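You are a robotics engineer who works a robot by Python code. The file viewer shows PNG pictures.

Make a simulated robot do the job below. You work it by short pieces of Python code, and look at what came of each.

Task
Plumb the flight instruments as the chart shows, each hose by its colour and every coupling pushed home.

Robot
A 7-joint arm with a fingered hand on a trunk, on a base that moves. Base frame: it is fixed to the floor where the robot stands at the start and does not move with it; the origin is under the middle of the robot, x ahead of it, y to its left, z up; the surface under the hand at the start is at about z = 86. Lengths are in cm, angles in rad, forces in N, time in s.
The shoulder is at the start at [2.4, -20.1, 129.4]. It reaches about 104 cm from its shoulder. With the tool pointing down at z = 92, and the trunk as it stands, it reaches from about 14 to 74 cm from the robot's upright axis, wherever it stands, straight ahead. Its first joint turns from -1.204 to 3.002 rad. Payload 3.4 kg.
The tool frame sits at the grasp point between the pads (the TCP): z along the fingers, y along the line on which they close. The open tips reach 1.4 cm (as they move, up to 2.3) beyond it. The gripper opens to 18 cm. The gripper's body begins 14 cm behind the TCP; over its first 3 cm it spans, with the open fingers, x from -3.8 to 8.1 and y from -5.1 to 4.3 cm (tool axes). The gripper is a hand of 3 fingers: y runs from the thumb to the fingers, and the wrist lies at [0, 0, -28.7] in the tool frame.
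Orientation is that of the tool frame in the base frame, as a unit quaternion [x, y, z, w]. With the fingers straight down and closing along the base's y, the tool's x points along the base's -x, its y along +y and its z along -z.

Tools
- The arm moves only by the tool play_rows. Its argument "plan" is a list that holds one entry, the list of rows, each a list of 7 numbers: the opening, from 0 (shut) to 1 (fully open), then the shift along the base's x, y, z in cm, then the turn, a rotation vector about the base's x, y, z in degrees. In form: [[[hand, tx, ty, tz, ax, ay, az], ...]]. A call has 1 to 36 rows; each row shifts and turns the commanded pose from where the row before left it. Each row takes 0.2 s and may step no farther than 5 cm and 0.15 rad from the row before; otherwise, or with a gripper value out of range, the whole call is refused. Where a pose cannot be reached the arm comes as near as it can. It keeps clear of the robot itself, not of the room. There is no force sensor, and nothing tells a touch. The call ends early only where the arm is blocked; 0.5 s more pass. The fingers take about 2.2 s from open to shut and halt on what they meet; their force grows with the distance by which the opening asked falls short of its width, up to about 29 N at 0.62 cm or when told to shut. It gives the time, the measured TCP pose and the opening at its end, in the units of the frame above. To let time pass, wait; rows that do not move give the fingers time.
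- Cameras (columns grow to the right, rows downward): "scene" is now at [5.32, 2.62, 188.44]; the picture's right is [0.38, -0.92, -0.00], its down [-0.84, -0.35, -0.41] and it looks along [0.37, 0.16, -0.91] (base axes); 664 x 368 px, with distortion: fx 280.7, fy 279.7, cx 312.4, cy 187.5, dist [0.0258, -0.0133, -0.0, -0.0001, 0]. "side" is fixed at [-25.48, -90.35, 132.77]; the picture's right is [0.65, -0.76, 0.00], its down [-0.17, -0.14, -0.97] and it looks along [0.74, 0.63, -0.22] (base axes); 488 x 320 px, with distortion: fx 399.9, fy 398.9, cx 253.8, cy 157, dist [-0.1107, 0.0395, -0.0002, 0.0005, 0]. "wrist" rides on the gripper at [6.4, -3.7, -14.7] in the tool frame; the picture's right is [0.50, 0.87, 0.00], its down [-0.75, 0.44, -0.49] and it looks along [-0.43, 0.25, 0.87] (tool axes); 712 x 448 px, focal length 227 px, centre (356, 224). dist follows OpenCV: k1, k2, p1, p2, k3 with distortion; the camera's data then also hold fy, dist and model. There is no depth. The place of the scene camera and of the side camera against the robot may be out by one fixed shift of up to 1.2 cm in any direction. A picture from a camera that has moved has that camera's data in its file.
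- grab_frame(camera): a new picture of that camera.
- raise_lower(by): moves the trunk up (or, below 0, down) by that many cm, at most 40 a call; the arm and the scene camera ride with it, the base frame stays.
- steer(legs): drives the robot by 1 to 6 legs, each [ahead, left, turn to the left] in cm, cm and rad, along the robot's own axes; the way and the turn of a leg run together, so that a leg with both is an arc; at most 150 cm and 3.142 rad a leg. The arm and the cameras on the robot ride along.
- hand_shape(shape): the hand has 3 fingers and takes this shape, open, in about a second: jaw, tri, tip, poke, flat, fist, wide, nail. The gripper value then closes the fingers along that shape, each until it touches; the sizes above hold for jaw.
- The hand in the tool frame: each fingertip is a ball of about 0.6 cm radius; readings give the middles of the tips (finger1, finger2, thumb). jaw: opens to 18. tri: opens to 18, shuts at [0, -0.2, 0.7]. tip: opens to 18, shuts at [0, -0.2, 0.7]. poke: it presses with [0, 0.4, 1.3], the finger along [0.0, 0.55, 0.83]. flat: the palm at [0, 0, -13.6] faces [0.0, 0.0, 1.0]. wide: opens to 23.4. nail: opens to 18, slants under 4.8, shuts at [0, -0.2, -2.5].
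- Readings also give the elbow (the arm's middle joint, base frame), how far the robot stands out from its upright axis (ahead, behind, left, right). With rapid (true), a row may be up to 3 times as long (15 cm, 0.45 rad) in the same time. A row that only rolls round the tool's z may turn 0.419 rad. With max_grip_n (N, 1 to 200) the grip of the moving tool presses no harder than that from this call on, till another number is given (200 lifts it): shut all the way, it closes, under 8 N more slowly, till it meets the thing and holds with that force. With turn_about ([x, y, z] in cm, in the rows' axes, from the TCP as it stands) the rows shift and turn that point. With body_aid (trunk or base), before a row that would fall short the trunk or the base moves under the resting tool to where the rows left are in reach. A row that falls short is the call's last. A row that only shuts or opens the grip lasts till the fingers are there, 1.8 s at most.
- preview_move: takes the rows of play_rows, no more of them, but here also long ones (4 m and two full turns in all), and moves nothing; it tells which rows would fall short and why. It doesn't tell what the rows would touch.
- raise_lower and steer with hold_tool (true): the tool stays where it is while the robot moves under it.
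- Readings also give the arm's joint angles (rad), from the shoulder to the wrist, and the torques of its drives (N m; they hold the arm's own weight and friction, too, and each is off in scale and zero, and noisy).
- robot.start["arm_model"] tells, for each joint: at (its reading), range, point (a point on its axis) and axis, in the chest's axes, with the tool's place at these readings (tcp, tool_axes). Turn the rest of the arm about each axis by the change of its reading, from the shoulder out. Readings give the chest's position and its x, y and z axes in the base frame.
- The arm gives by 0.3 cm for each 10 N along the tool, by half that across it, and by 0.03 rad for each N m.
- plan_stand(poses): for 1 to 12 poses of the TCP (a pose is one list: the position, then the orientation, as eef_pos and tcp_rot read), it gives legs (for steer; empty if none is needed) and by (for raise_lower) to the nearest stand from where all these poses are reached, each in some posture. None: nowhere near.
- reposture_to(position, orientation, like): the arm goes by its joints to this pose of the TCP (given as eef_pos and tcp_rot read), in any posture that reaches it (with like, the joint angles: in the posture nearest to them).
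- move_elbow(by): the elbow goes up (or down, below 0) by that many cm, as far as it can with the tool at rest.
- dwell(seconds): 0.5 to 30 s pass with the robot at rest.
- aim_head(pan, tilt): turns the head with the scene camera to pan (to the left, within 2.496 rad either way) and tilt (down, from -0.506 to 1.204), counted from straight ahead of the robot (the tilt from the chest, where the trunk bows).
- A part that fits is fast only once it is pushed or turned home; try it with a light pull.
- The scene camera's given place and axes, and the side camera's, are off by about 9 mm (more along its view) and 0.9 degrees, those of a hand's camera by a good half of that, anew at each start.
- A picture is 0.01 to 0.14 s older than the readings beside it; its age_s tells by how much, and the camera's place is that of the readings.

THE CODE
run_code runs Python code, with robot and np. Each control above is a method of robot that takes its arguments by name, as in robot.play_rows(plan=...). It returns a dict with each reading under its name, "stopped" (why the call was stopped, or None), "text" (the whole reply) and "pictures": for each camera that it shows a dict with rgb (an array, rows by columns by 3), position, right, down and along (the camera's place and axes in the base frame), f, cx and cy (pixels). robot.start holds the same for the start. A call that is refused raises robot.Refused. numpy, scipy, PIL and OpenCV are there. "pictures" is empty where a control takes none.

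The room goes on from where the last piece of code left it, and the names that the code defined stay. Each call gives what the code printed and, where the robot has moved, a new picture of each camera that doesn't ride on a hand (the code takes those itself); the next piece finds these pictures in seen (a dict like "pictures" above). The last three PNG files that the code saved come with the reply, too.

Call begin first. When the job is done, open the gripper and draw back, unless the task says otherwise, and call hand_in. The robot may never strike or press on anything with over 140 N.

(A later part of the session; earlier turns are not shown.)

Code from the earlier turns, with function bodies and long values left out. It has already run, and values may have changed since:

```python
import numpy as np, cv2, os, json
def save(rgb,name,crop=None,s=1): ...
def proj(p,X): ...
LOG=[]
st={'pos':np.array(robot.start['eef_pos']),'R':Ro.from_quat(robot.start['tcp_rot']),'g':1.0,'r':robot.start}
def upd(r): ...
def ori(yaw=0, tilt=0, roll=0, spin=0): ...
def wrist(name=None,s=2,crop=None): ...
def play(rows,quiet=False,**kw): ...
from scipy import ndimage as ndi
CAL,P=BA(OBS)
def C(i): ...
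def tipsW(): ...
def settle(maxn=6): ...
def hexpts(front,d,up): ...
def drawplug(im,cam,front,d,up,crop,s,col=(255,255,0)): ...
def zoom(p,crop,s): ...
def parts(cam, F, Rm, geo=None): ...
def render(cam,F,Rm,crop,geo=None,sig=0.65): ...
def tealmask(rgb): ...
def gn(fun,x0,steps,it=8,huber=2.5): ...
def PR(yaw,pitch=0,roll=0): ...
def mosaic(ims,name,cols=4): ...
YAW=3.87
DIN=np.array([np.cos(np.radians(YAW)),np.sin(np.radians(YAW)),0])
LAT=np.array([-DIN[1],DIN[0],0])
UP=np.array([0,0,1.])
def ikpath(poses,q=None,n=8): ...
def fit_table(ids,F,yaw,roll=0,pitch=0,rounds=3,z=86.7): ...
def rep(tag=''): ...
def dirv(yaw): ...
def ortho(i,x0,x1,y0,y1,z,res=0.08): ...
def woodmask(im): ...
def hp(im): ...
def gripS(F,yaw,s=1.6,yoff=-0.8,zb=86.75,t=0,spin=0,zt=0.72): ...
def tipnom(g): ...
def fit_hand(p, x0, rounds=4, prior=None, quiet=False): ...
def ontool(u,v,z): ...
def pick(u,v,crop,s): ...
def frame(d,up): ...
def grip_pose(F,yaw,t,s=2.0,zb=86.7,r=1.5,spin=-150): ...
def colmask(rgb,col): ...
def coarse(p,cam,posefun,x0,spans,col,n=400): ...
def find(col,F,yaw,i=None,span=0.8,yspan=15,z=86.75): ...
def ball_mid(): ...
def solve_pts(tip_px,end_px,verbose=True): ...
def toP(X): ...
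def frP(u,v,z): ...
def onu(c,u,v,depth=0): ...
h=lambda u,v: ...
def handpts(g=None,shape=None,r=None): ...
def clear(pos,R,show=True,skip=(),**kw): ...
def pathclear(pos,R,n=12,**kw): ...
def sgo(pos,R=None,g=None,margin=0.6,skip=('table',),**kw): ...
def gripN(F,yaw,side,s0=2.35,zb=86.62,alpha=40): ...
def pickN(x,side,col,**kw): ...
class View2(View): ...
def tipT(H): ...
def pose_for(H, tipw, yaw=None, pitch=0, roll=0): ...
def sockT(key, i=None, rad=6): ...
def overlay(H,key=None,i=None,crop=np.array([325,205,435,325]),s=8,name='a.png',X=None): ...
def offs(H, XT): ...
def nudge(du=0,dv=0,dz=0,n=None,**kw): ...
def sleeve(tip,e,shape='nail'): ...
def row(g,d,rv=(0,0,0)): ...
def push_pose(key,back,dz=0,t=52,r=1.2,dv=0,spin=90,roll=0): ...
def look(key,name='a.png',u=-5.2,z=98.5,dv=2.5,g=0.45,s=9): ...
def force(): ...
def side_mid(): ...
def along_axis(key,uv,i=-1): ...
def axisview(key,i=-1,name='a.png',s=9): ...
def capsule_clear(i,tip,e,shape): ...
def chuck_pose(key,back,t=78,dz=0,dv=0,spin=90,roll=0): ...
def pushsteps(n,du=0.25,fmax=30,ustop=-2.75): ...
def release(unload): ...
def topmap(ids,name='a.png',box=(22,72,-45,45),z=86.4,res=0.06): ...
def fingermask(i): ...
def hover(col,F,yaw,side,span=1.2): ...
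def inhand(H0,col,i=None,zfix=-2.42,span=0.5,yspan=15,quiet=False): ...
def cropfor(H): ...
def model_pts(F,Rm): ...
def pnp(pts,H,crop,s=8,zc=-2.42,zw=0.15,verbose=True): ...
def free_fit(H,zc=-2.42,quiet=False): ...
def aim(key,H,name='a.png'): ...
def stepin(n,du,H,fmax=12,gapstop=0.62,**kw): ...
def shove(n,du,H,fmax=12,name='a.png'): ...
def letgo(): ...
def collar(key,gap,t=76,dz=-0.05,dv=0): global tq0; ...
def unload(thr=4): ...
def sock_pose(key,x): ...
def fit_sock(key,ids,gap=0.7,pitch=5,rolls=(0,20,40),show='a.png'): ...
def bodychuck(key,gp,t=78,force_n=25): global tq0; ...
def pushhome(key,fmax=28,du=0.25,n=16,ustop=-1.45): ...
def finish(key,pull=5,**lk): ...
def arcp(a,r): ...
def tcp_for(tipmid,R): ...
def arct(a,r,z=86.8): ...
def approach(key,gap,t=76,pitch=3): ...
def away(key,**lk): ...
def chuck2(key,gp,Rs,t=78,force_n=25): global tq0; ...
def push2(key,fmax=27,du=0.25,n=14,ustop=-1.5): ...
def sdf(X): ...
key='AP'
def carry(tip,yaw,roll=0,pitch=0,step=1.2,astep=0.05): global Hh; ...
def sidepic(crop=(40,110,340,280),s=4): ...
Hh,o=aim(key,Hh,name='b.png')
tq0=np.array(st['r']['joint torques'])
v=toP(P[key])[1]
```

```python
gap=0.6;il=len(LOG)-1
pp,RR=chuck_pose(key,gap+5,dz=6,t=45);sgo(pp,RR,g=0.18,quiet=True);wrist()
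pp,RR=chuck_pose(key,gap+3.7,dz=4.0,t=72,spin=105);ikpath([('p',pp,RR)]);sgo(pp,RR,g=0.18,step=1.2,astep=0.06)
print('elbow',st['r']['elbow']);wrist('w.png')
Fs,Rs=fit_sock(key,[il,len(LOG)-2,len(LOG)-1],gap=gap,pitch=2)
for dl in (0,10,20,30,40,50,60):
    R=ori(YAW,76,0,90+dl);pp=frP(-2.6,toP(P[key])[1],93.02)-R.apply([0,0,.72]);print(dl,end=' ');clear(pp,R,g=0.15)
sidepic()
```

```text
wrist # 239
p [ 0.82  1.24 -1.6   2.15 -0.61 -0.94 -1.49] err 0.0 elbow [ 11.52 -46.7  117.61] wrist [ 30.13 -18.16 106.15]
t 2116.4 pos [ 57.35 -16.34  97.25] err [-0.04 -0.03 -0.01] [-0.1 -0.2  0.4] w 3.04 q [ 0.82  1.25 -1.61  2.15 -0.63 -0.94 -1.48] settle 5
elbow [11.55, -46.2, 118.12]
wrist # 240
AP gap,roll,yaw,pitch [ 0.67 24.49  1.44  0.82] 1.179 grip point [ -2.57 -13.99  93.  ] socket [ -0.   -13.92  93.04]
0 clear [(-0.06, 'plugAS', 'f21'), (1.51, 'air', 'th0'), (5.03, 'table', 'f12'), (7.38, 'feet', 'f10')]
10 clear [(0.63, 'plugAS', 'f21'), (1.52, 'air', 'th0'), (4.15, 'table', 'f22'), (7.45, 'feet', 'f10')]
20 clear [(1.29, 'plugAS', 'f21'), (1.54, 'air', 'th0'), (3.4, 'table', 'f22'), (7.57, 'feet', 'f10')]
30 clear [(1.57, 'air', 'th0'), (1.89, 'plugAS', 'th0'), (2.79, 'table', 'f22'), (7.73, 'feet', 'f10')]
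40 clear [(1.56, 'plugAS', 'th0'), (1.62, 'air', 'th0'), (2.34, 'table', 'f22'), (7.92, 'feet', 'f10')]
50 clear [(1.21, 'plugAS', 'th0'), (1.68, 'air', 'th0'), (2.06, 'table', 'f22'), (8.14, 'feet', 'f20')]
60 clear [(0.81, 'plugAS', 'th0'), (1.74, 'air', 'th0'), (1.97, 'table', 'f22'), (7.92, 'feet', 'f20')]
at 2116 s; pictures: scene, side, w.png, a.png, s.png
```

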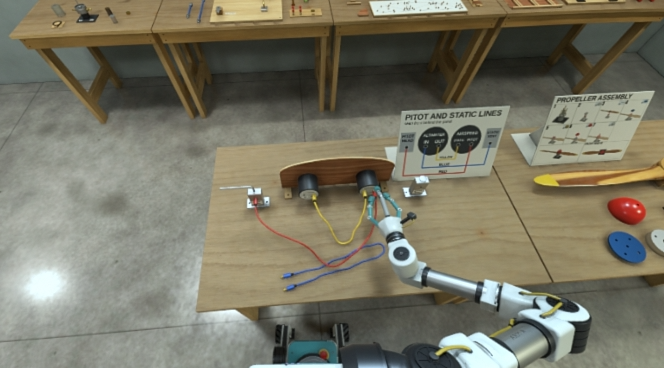

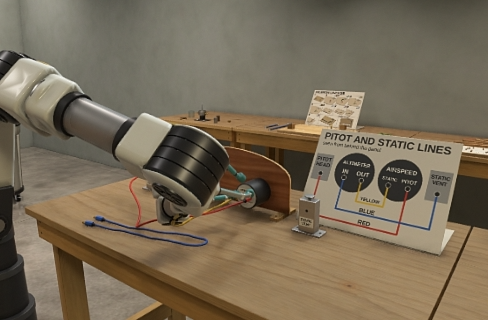

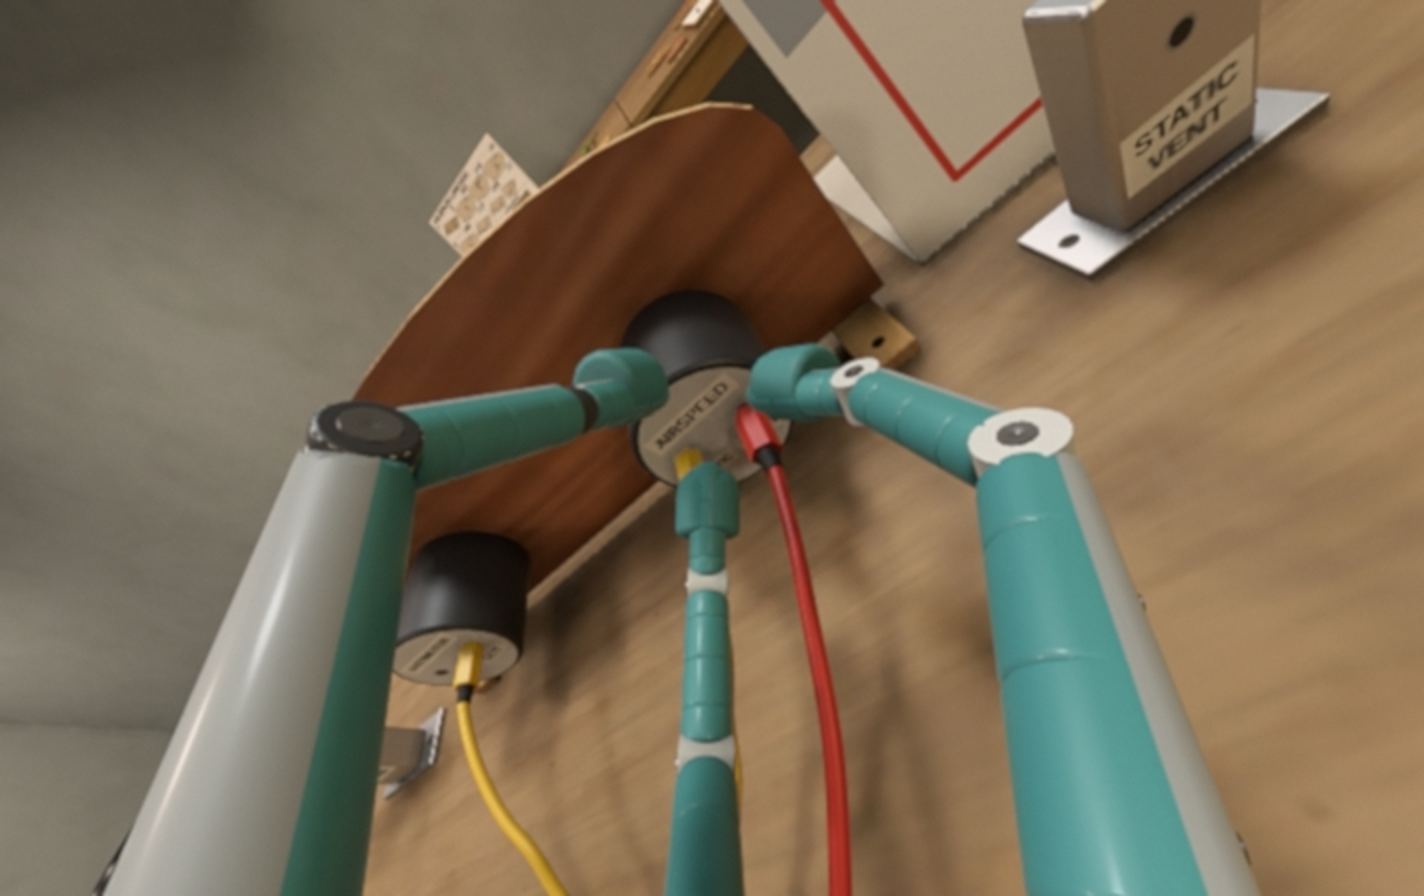

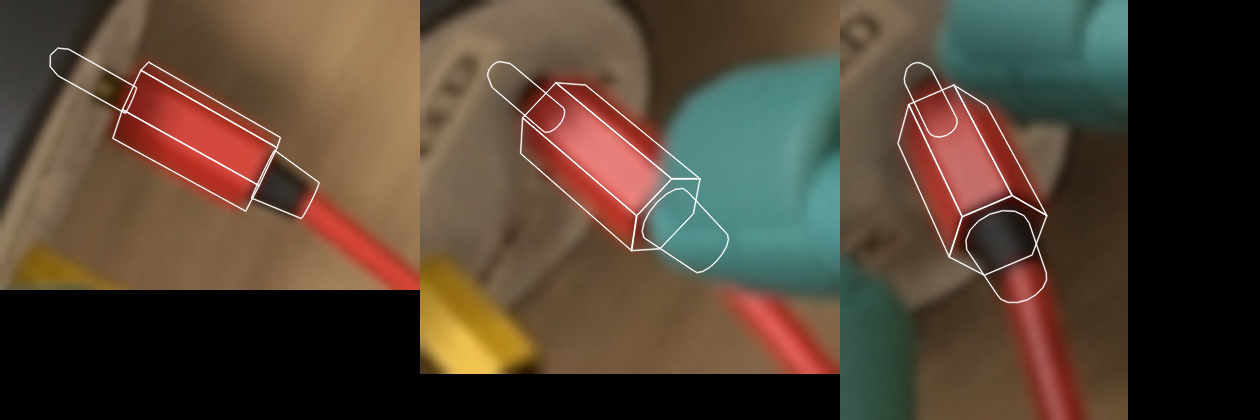

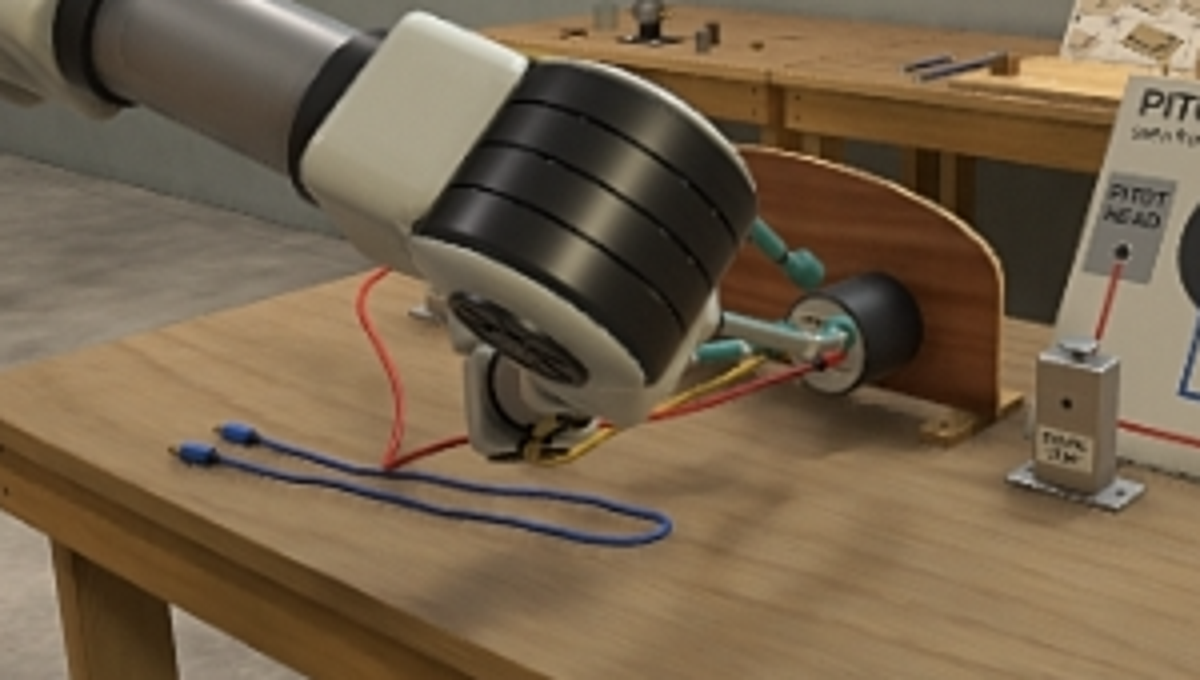

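```python
def cmask(rgb,col):
    a=rgb.astype(float);r,g,b=a[...,0],a[...,1],a[...,2]
    if col=='r': return (r>90)&(r>2.0*g)&(r>1.9*b)&(g-b<14)
    if col=='y': return (r>130)&(g>0.65*r)&(b<0.42*r)
    return (b>80)&(b>1.6*r)
def trace(ids,col,key,us,vr=(-6,12)):
    v0=toP(P[key])[1];vs=np.arange(vr[0],vr[1],.1)+v0;zs=np.arange(86.2,96,.1);V,Z=np.meshgrid(vs,zs);out=[]
    D={i:ndi.distance_transform_edt(~cmask(LOG[i]['rgb'],col)) for i in ids};FM={i:ndi.binary_dilation(fingermask(i),iterations=2) for i in ids}
    for u in us:
        X=np.array(frP(0,0,0))+u*DIN+V.reshape(-1,1)*LAT+Z.reshape(-1,1)*UP;cost=np.zeros(len(X));cnt=np.zeros(len(X))
        for i in ids:
            uv=proj(C(i),X);ok=(uv[0]>=0)&(uv[0]<711)&(uv[1]>=0)&(uv[1]<447)&((X-C(i)['position'])@C(i)['along']>1)
            a=np.clip(uv[0],0,711).round().astype(int);b=np.clip(uv[1],0,447).round().astype(int)
            ok&=~FM[i][b,a];cost+=np.where(ok,np.minimum(D[i][b,a],15),3.0);cnt+=ok
        cost[cnt<2]=99;k=cost<=cost.min()+0.3;out.append((u,V.ravel()[k].mean()-v0,Z.ravel()[k].mean(),cost.min(),V.ravel()[k].std(),Z.ravel()[k].std()))
    return np.array(out)
TR=trace([237,238,239,240],'r','AP',np.arange(-5,-21,-2));TY=trace([237,238,239,240],'y','AP',np.arange(-5,-21,-2),vr=(2,14));print(TR);print(TY)
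def hoseclear(pp,R,g,T,key):
    v0=toP(P[key])[1];uu=np.linspace(T[0,0],T[-1,0],60);X=np.array([frP(u,v0+np.interp(-u,-T[:,0],T[:,1]),np.interp(-u,-T[:,0],T[:,2])) for u in uu])
    hp=handpts(g=g);Y=pp+R.apply(np.array([p[1] for p in hp]));d=np.linalg.norm(Y[:,None]-X[None],axis=2)-np.array([p[2] for p in hp])[:,None]-.3
    j=np.unravel_index(d.argmin(),d.shape);return round(d.min(),2),hp[j[0]][0],round(uu[j[1]],1)
for t in (68,76):
  for dl in (-25,0,20,35,45):
    R=ori(YAW,t,0,90+dl);pp=frP(-2.6,toP(P[key])[1],93.02)-R.apply([0,0,.72])
    print(t,dl,[min(hoseclear(pp+dz*UP,R,0.16,T,key) for dz in np.arange(0,4,.5)) for T in (TR,TY)],[hoseclear(pp,R,0.16,T,key) for T in (TR,TY)])
```

```text
[[ -5.     0.25  92.5    0.     0.05   0.25]
 [ -7.     1.05  91.08   5.83   0.19   0.43]
 [ -9.     0.9   92.45   0.     0.     0.05]
 [-11.     2.    91.2    4.     0.     0.  ]
 [-13.     2.4   91.3    4.     0.08   0.16]
 [-15.     2.7   92.6    0.     0.     0.  ]
 [-17.     4.03  91.77   4.     0.15   0.43]
 [-19.     5.22  91.81   6.     0.07   0.24]]
[[ -5.     5.03  90.97   3.     0.28   0.47]
 [ -7.     4.67  92.38   3.     0.48   0.89]
 [ -9.     5.53  91.58   3.     0.43   0.77]
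 [-11.     6.66  90.98   3.     0.49   0.85]
 [-13.     7.73  90.25   3.     0.38   0.68]
 [-15.     9.4   89.53   3.     0.44   0.76]
 [-17.    11.9   86.3    3.     0.     0.  ]
 [-19.    13.06  86.94   6.     0.52   0.44]]
68 -25 [(np.float64(0.95), 'f10', np.float64(-5.0)), (np.float64(0.99), 'f21', np.float64(-6.9))] [(np.float64(1.24), 'f10', np.float64(-5.0)), (np.float64(0.99), 'f21', np.float64(-6.9))]
68 0 [(np.float64(1.32), 'f20', np.float64(-5.2)), (np.float64(0.03), 'f21', np.float64(-7.1))] [(np.float64(1.32), 'f20', np.float64(-5.2)), (np.float64(0.03), 'f21', np.float64(-7.1))]
68 20 [(np.float64(0.25), 'f22', np.float64(-14.7)), (np.float64(1.05), 'f21', np.float64(-7.1))] [(np.float64(0.25), 'f22', np.float64(-14.7)), (np.float64(1.19), 'f21', np.float64(-7.6))]
68 35 [(np.float64(-1.01), 'f22', np.float64(-13.1)), (np.float64(2.02), 'f21', np.float64(-6.9))] [(np.float64(-1.01), 'f22', np.float64(-13.1)), (np.float64(2.3), 'f21', np.float64(-6.9))]
68 45 [(np.float64(-0.9), 'f21', np.float64(-7.4)), (np.float64(2.68), 'f21', np.float64(-6.9))] [(np.float64(-0.58), 'f20', np.float64(-6.9)), (np.float64(3.0), 'f21', np.float64(-6.9))]
76 -25 [(np.float64(1.01), 'f10', np.float64(-5.0)), (np.float64(0.42), 'f21', np.float64(-6.9))] [(np.float64(1.44), 'f10', np.float64(-5.0)), (np.float64(0.42), 'f21', np.float64(-6.9))]
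76 0 [(np.float64(0.5), 'f22', np.float64(-15.2)), (np.float64(-0.05), 'f21', np.float64(-8.1))] [(np.float64(0.5), 'f22', np.float64(-15.2)), (np.float64(-0.05), 'f21', np.float64(-8.1))]
76 20 [(np.float64(-0.84), 'f22', np.float64(-15.2)), (np.float64(0.98), 'f21', np.float64(-7.1))] [(np.float64(-0.84), 'f22', np.float64(-15.2)), (np.float64(1.42), 'f21', np.float64(-8.8))]
76 35 [(np.float64(-0.99), 'f22', np.float64(-13.3)), (np.float64(1.95), 'f21', np.float64(-7.1))] [(np.float64(-0.35), 'f22', np.float64(-13.5)), (np.float64(2.52), 'f21', np.float64(-6.4))]
76 45 [(np.float64(-0.9), 'f21', np.float64(-7.1)), (np.float64(2.66), 'f21', np.float64(-7.1))] [(np.float64(0.06), 'f21', np.float64(-6.9)), (np.float64(3.22), 'f21', np.float64(-6.4))]
at 2116 s; pictures: none, as the robot has not moved
```

```python
for t in (66,70,74,78):
  for g in (0.15,0.18):
    R=ori(YAW,t,0,65);pp=frP(-2.6,toP(P[key])[1]-0.05,93.0)-R.apply([0,0,.72]);print(t,g,[hoseclear(pp,R,g,T,key)[0] for T in (TR,TY)],end=' ');clear(pp,R,g=g)
```

```text
66 0.15 [np.float64(1.18), np.float64(1.15)] clear [(-0.18, 'plugAS', 'f20'), (1.26, 'air', 'th0'), (4.72, 'table', 'f11'), (7.6, 'feet', 'f10')]
66 0.18 [np.float64(1.38), np.float64(1.08)] clear [(-0.35, 'plugAS', 'f20'), (1.16, 'air', 'th0'), (4.51, 'table', 'f11'), (7.48, 'feet', 'f10')]
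70 0.15 [np.float64(1.27), np.float64(0.87)] clear [(-0.34, 'plugAS', 'f20'), (1.38, 'air', 'th0'), (4.04, 'table', 'f12'), (7.51, 'feet', 'f10')]
70 0.18 [np.float64(1.47), np.float64(0.79)] clear [(-0.47, 'plugAS', 'f20'), (1.29, 'air', 'th0'), (3.95, 'table', 'f12'), (7.38, 'feet', 'f10')]
74 0.15 [np.float64(1.36), np.float64(0.59)] clear [(-0.52, 'plugAS', 'f20'), (1.49, 'air', 'th0'), (3.38, 'table', 'f12'), (7.41, 'feet', 'f10')]
74 0.18 [np.float64(1.58), np.float64(0.5)] clear [(-0.65, 'plugAS', 'f20'), (1.43, 'air', 'th0'), (3.28, 'table', 'f12'), (7.27, 'feet', 'f10')]
78 0.15 [np.float64(1.47), np.float64(0.31)] clear [(-0.77, 'plugAS', 'f21'), (1.61, 'air', 'th0'), (2.73, 'table', 'f12'), (7.33, 'feet', 'f10')]
78 0.18 [np.float64(1.58), np.float64(0.21)] clear [(-0.82, 'plugAS', 'f20'), (1.56, 'air', 'th0'), (2.63, 'table', 'f12'), (7.17, 'feet', 'f10')]
at 2116 s; pictures: none, as the robot has not moved
```

```python
def chuck3(key,gp,dl,t=78,force_n=25,g=0.17,back=0.6):
    global tq0
    R=ori(YAW,t,0,90+dl);pp=frP(*gp)-R.apply([0,0,.72]);clear(pp,R,g=g)
    sgo(pp-back*DIN+3.5*UP,R,g=g,step=0.8,astep=0.05,quiet=True,margin=0.3)
    sgo(pp-back*DIN,R,g=g,step=0.6,quiet=True,margin=0.3);wrist();ia=len(LOG)-1
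    sgo(pp,R,g=g,step=0.4,fix=1,margin=0.3);wrist()
    save(np.hstack([zoom(LOG[i],np.array([270,130,450,310]),4.5) for i in range(ia,len(LOG))]),'b.png')
def grip(force_n=25):
    global tq0
    tq0=np.array(st['r']['joint torques'])
    play([row(0.0,[0,0,0])]*2,quiet=True,max_grip_n=force_n);robot.dwell(seconds=1);settle();rep('closed');print(toP(tipsW()),'mid',toP(tipsW().mean(0)),force());p=wrist()
    save(zoom(p,np.array([270,130,450,310]),4.5),'b.png')
chuck3(key,[-2.7,-13.98,93.02],26,t=71);save(LOG[-1]['rgb'],'w.png',s=2)
Fs,Rs=fit_sock(key,[len(LOG)-2,len(LOG)-1],gap=gap,pitch=2)
```

```text
clear [(1.46, 'air', 'th0'), (1.46, 'plugAS', 'f21'), (3.77, 'table', 'f22'), (7.64, 'feet', 'f10')]
wrist # 241
t 2130.4 pos [ 58.92 -16.31  93.23] err [-0.07 -0.05 -0.02] [-0.03  0.02 -0.01] w 2.96 q [ 0.82  1.18 -1.63  2.04 -0.65 -0.92 -1.63] settle 1
wrist # 242
AP gap,roll,yaw,pitch [ 0.86 18.47  1.37 -2.03] 1.125 grip point [ -2.75 -13.99  93.15] socket [ -0.   -13.92  93.04]
at 2130 s; pictures: scene, side, b.png, w.png, a.png
```

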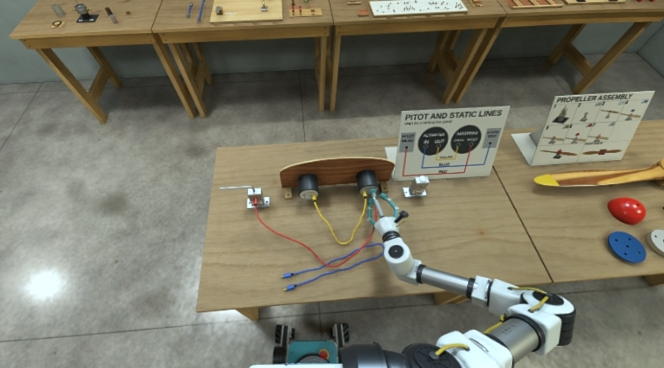

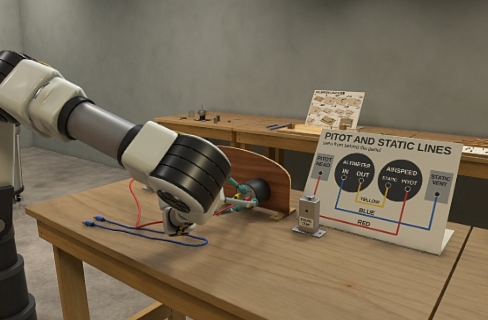

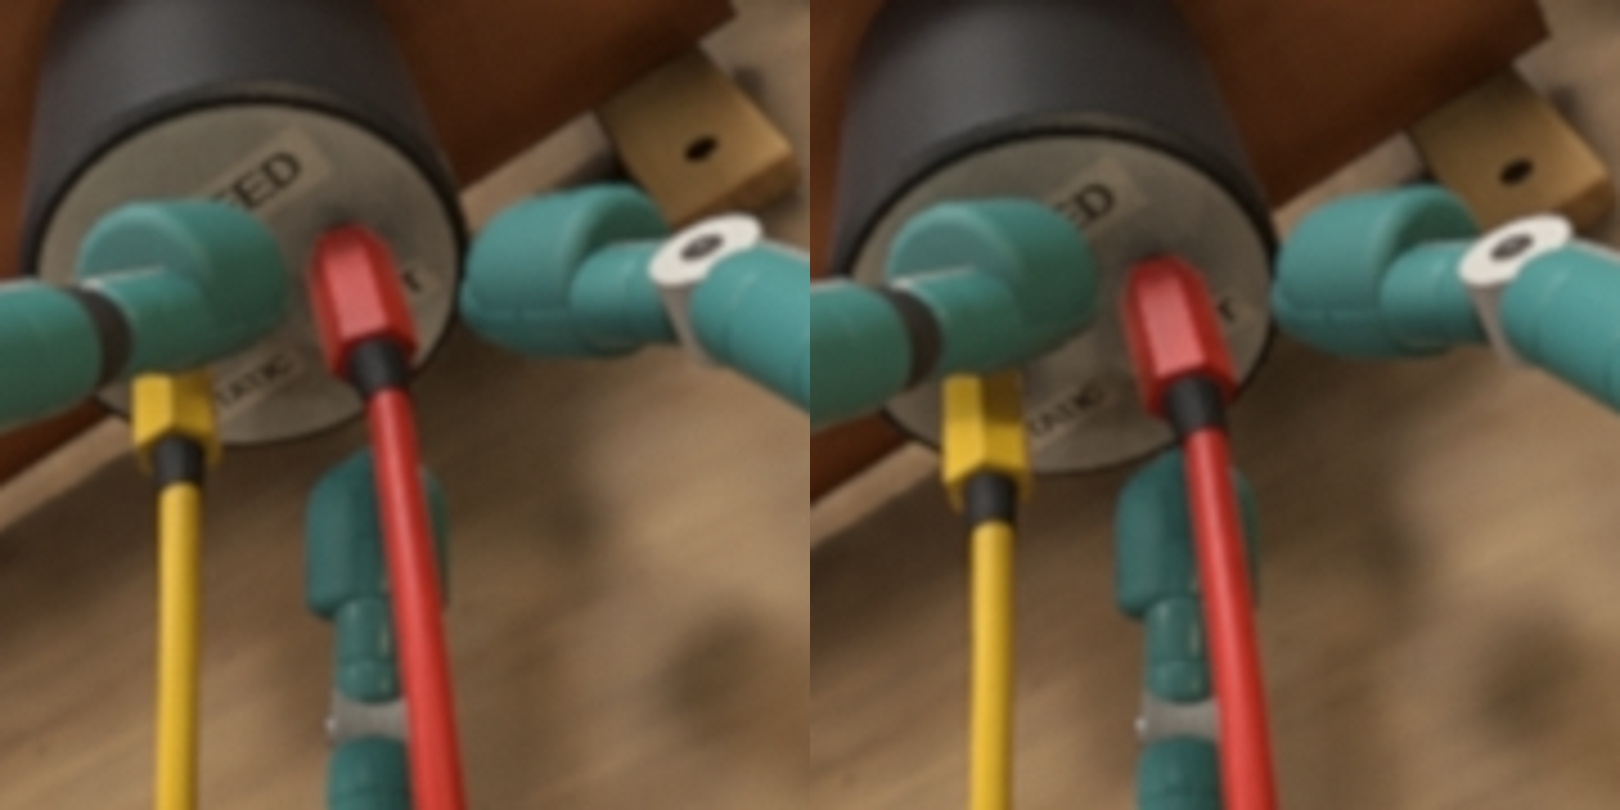

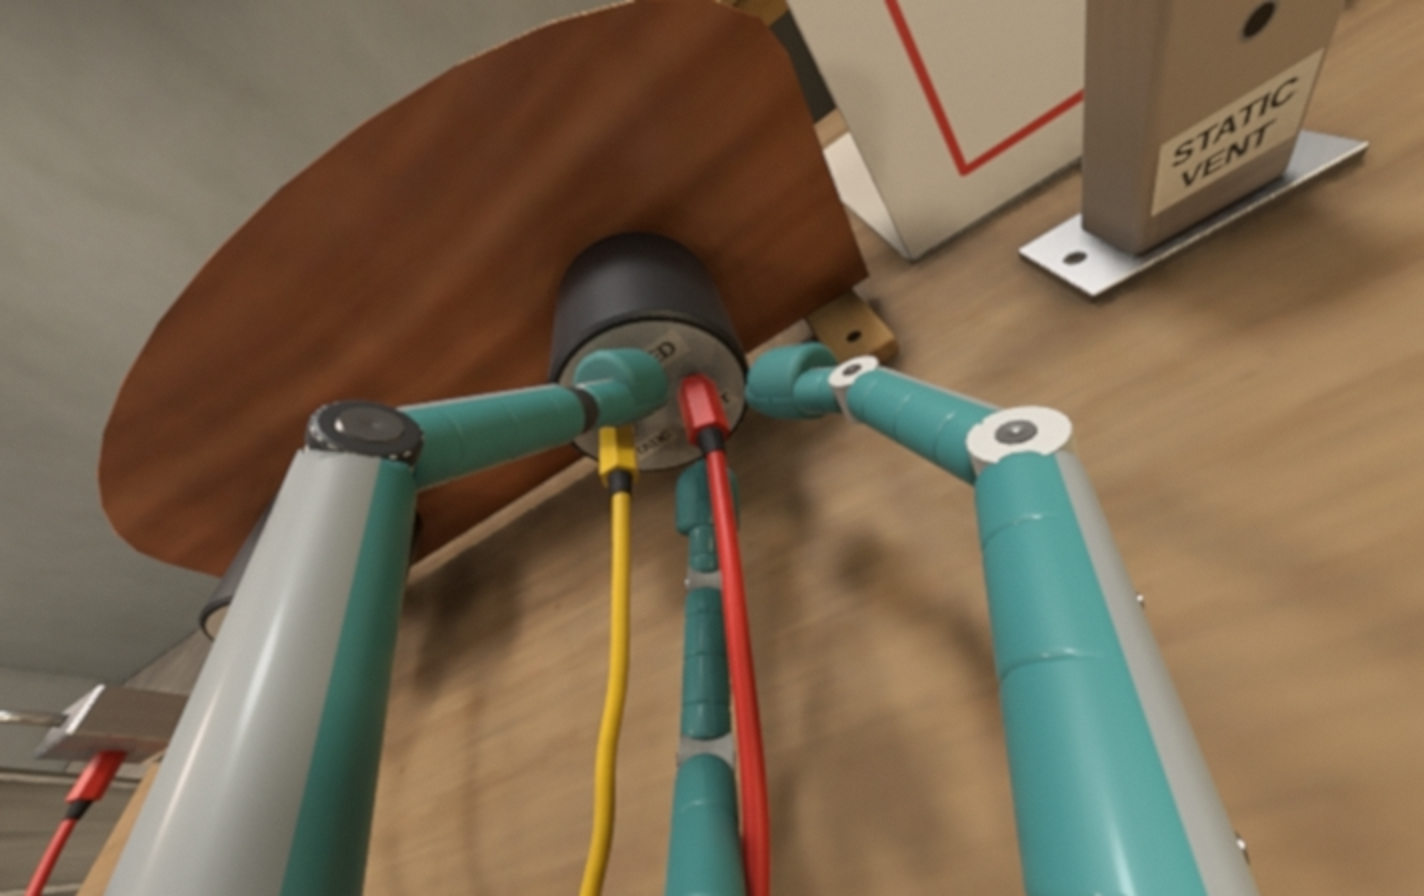

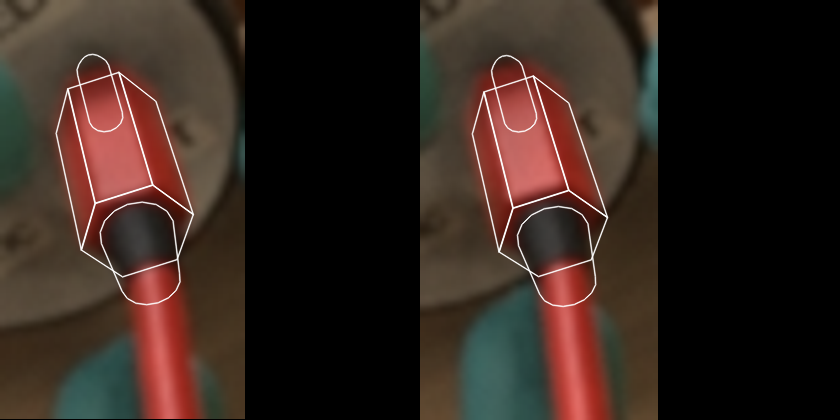

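```python
R=ori(YAW,73,0,90+36);pp=frP(-2.65,-13.96,93.08)-R.apply([0,0,.72]);sgo(pp,R,g=0.17,step=0.3,astep=0.03,margin=0.3);wrist('w.png');grip()
```

```text
t 2135.2 pos [ 59.09 -16.18  93.47] err [0.06 0.06 0.18] [0.16 0.01 0.05] w 2.98 q [ 0.82  1.17 -1.66  2.02 -0.71 -0.92 -1.74] settle 3
wrist # 243
closed w 0.74 tips [ 0.78  0.49  0.67 -1.15  0.71  0.69 -0.09 -0.74  0.55] z [93.37 92.11 93.87] pos [ 59.14 -16.15  93.51] tq [ 9.74  8.75  6.85  4.73 -0.08 -0.41 -0.03]
[[ -2.57 -14.8   93.37]
 [ -2.93 -13.36  92.11]
 [ -2.54 -13.37  93.87]] mid [ -2.68 -13.84  93.12] [-1.59 -0.8  -1.44]
wrist # 244
at 2139 s; pictures: scene, side, w.png, b.png
```

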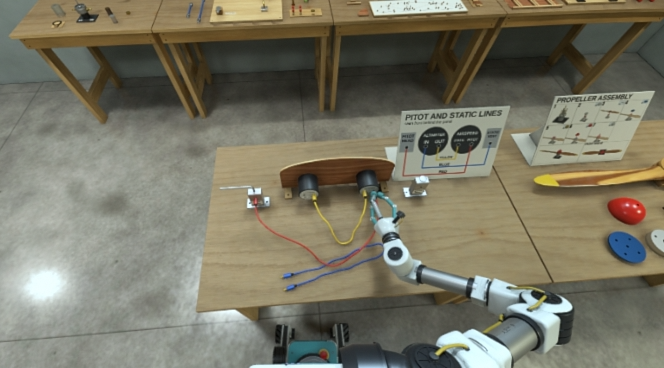

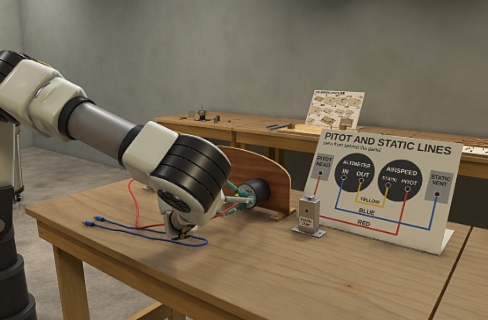

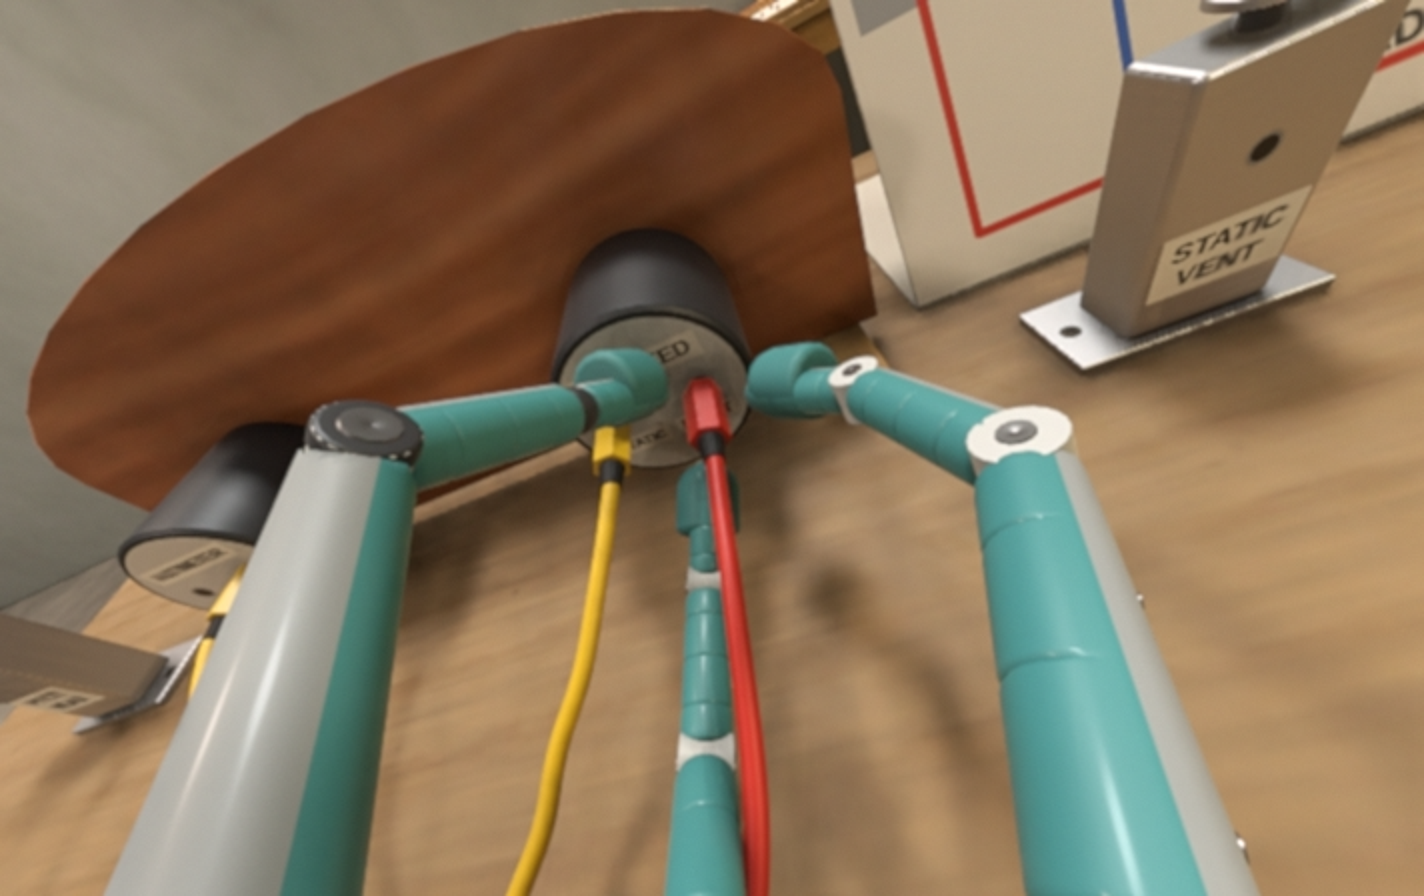

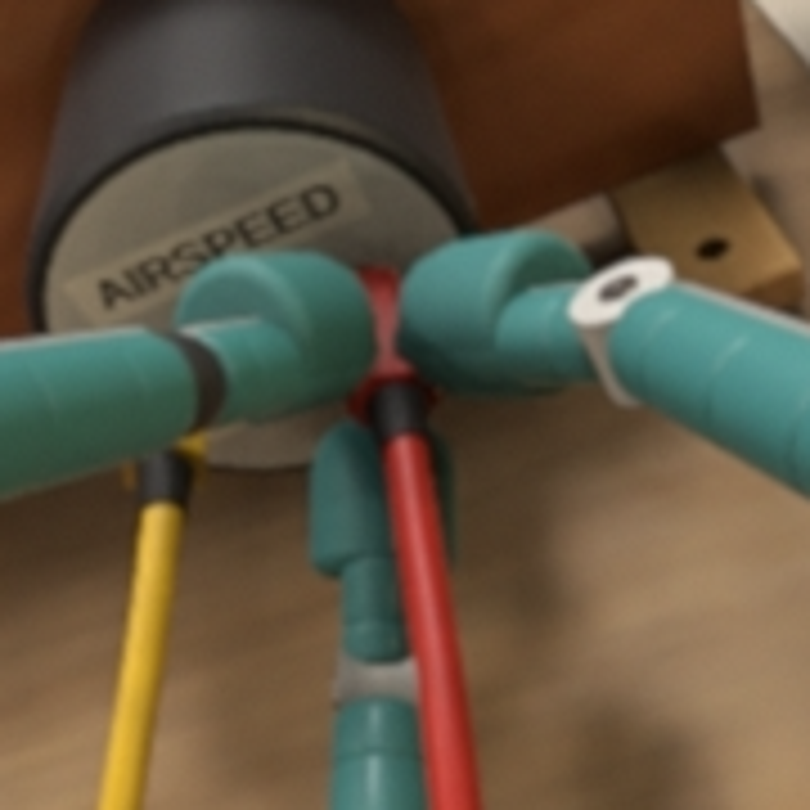

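```python
push2(key)
```

```text
wrist # 245
0 mid [ -2.72 -13.89  93.12] F [ 3.9  -0.73 -2.59] w 0.76 tipmove [0.   0.09 0.  ]
wrist # 246
1 mid [ -2.66 -13.91  93.11] F [10.39 -0.33 -3.47] w 0.8 tipmove [0.   0.09 0.11]
wrist # 247
2 mid [ -2.59 -14.04  93.02] F [12.15 -0.78 -2.5 ] w 0.8 tipmove [0.13 0.09 0.11]
wrist # 248
3 mid [ -2.48 -13.95  93.02] F [15.06 -0.23 -1.79] w 0.83 tipmove [0.18 0.09 0.11]
wrist # 249
4 mid [ -2.   -13.95  93.02] F [14.86 -0.34 -3.86] w 0.83 tipmove [0.18 0.13 0.11]
wrist # 250
5 mid [ -2.02 -13.98  93.  ] F [15.98 -0.46 -2.39] w 0.83 tipmove [0.28 0.1  0.11]
wrist # 251
6 mid [ -1.95 -13.91  93.  ] F [20.47 -0.06 -4.04] w 0.84 tipmove [0.28 0.1  0.11]
wrist # 252
7 mid [ -1.94 -13.9   93.14] F [24.7   0.42 -3.99] w 0.94 tipmove [0.27 0.1  0.26]
wrist # 253
8 mid [ -1.95 -13.88  93.02] F [26.82  0.88 -4.11] w 0.94 tipmove [0.36 0.2  0.26]
at 2165 s; pictures: scene, side, a.png
```

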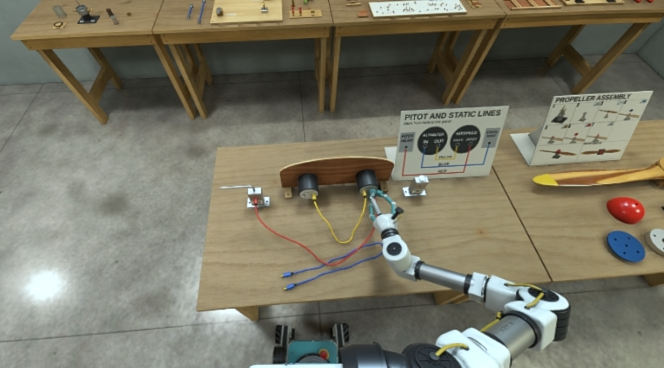

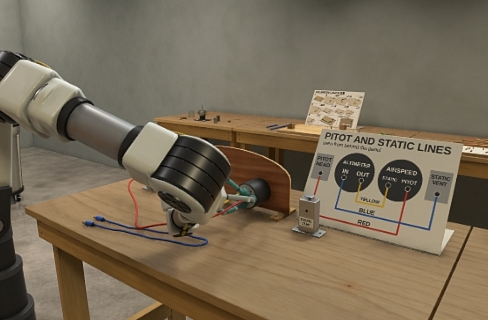

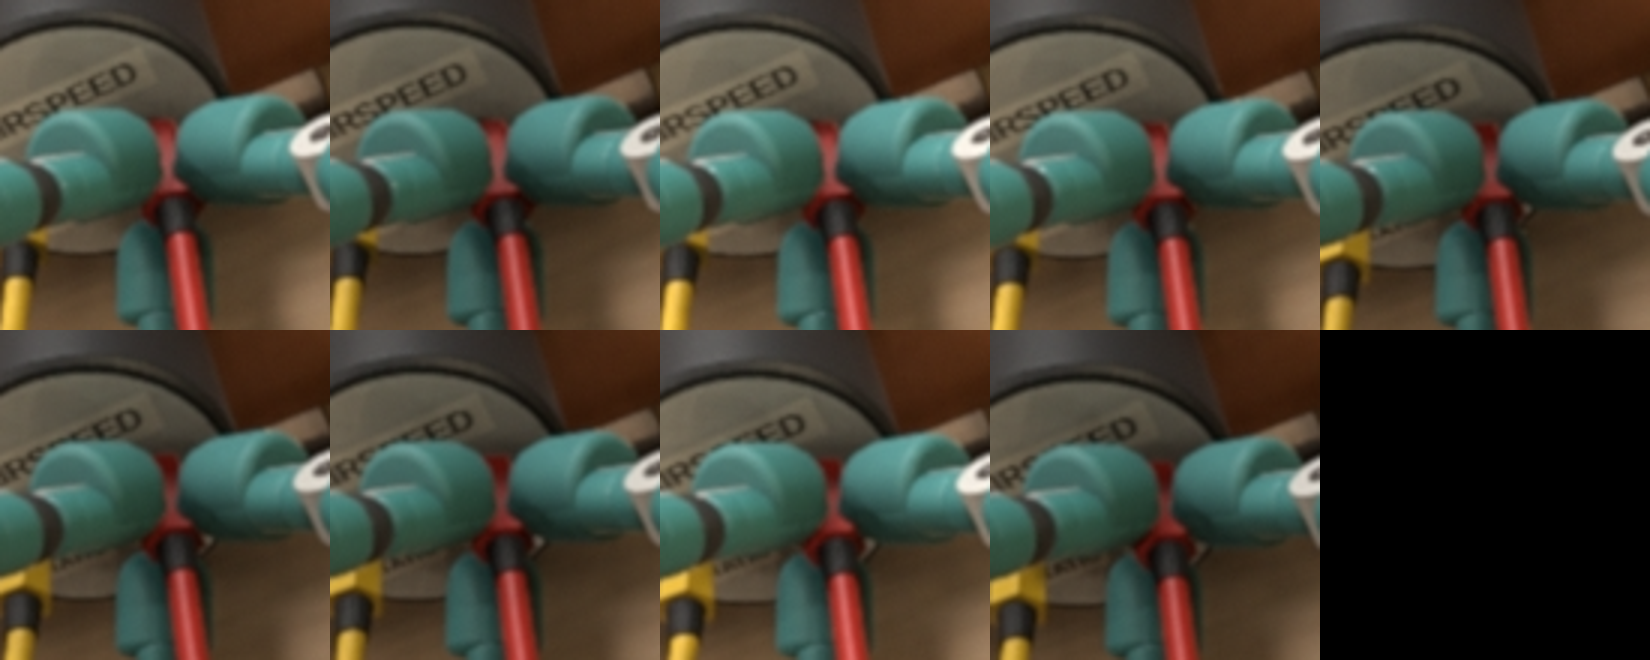

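```python
def pulltest(pull=6):
    unload(3);m0=toP(tipsW().mean(0))
    for k in range(5):
        F=force()
        if F[0]<-pull+1.2: break
        nudge(-0.15)
    print('pull',force(),toP(tipsW().mean(0)))
    for k in range(5):
        nudge(0.2)
        if force()[0]>5: break
    print('pressed back',force());nudge(-0.25)
def leave(key,dl,t,g=0.17,**lk):
    play([row(g,[0,0,0])]*2,quiet=True);settle();print('open',force())
    v=toP(P[key])[1];R=ori(YAW,t,0,90+dl)
    sgo(frP(-3.3,v,93.1)-R.apply([0,0,.72]),R,g=g,step=0.4,astep=0.04,quiet=True,margin=0.2);wrist()
    sgo(frP(-4.0,v,97.5)-R.apply([0,0,.72]),R,g=g,step=0.6,quiet=True,margin=0.2);wrist('w.png')
    sgo(frP(-8,v,101),ori(YAW,35,0,90),g=0.2,quiet=True)
    look(key,u=-6.0,z=101,dv=2.0,g=0.3,**lk)
pulltest();leave(key,20,69)
```

```text
unloaded [ 2.25 -1.16  0.29] [ -2.11 -13.92  93.15]
pull [-6.02 -1.19 -1.16] [ -2.16 -13.9   93.15]
pressed back [ 6.91 -0.2  -1.63]
open [ 0.42 -0.08  0.03]
wrist # 254
wrist # 255
t 2218.6 pos [ 56.37 -14.52 101.01] err [ 0.13 -0.13  0.01] [-0.09  0.24  0.1 ] w 5.4 q [ 1.51  0.86 -1.43  1.84  1.54 -1.67 -2.23] settle 6
wrist # 256
camera at [ -2.52 -18.13 114.46]
at 2219 s; pictures: scene, side, w.png, a.png
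```

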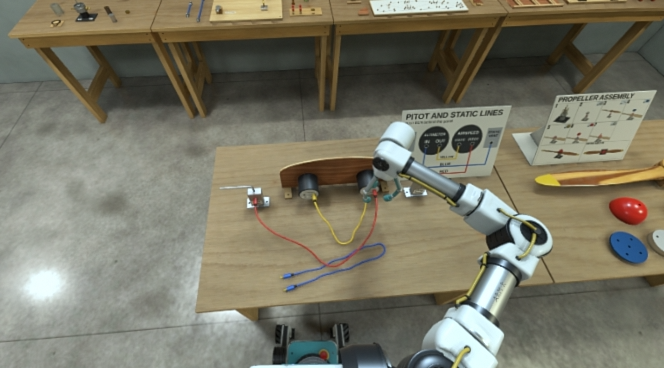

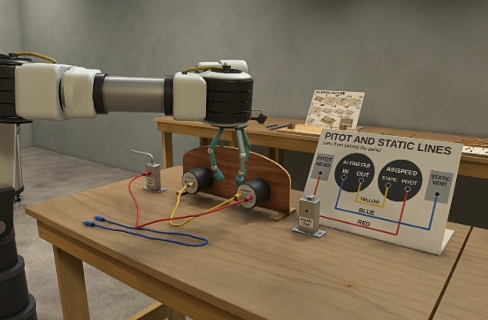

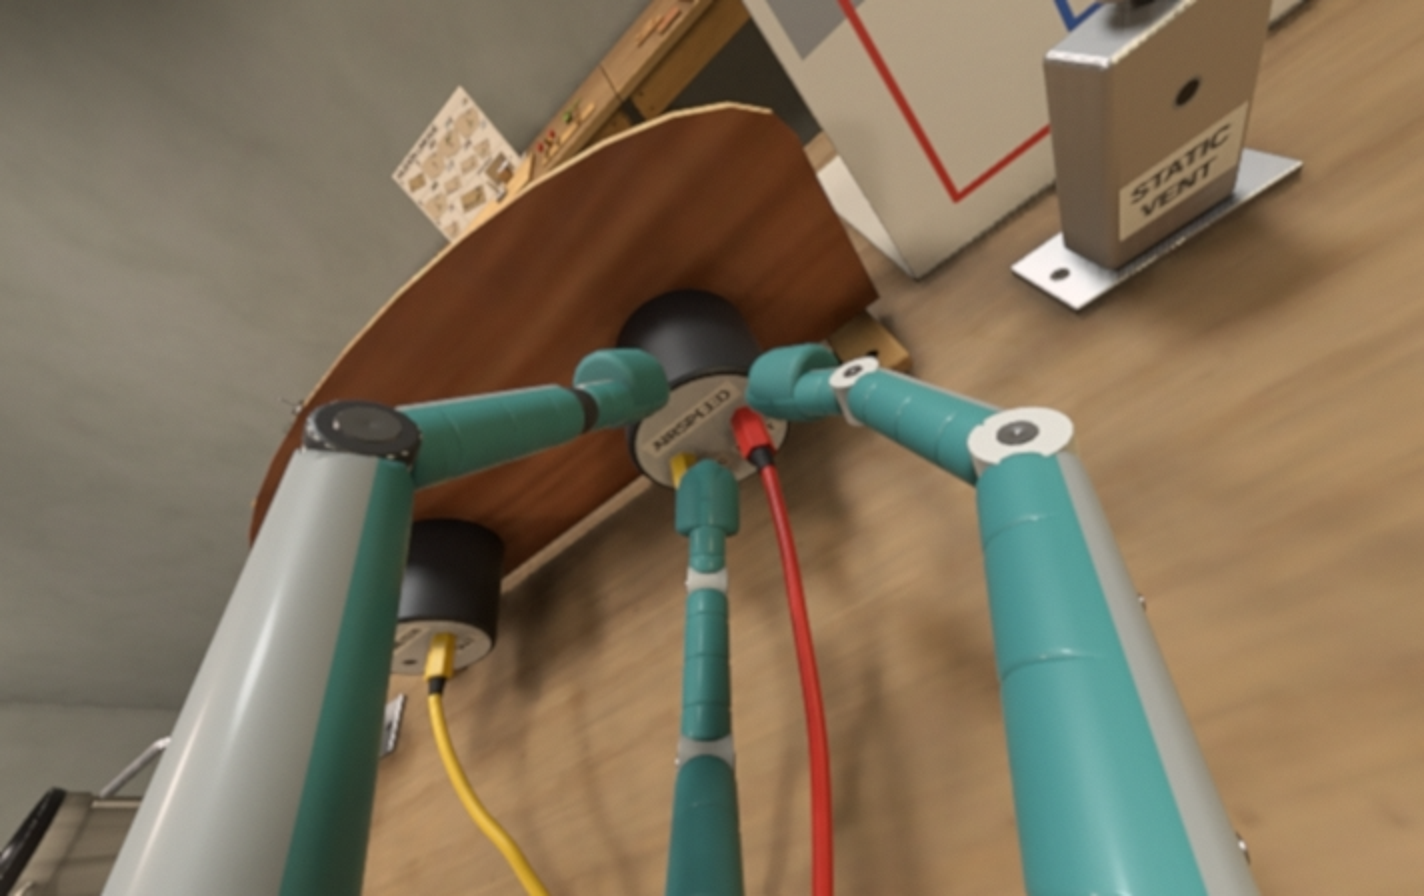

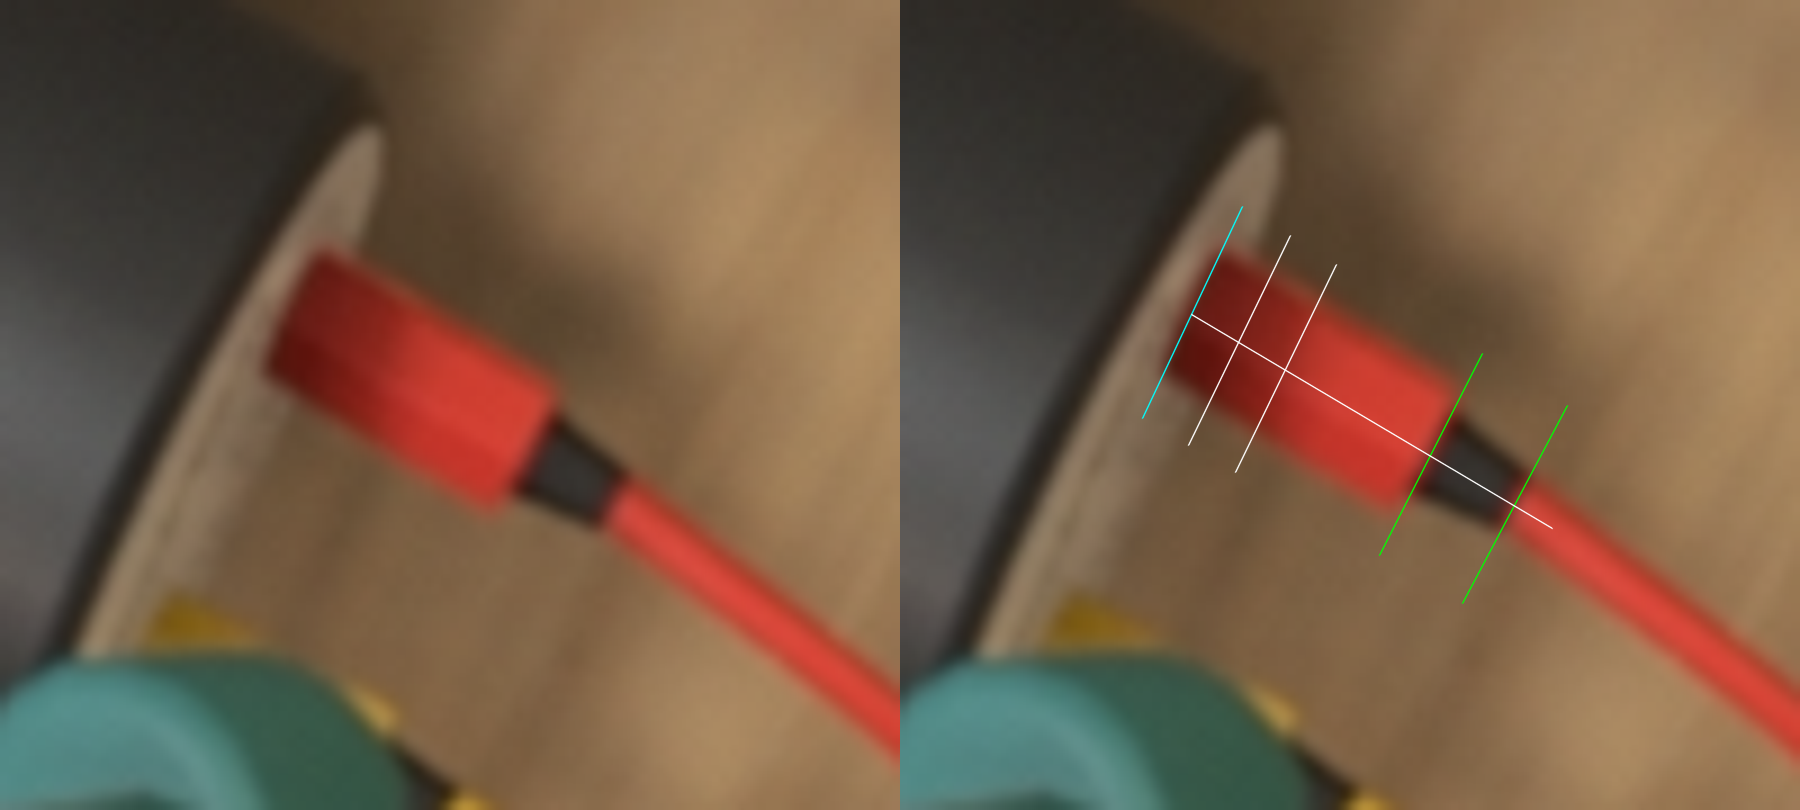

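```python
SEATED=['PH','AS','AO','AP'];key='SV'
sgo([48,-12,102],ori(YAW,0,0,30),g=0.0,astep=0.12,quiet=True,max_grip_n=3);wrist();i1=len(LOG)-1
sgo([42,8,100],ori(YAW,0,0,30),g=0.0,quiet=True);wrist('w.png');i2=len(LOG)-1
topmap([i1,i2],box=(22,62,-30,26),res=0.045);sidepic()
```

```text
wrist # 257
wrist # 258
at 2229 s; pictures: scene, side, w.png, a.png, s.png
```

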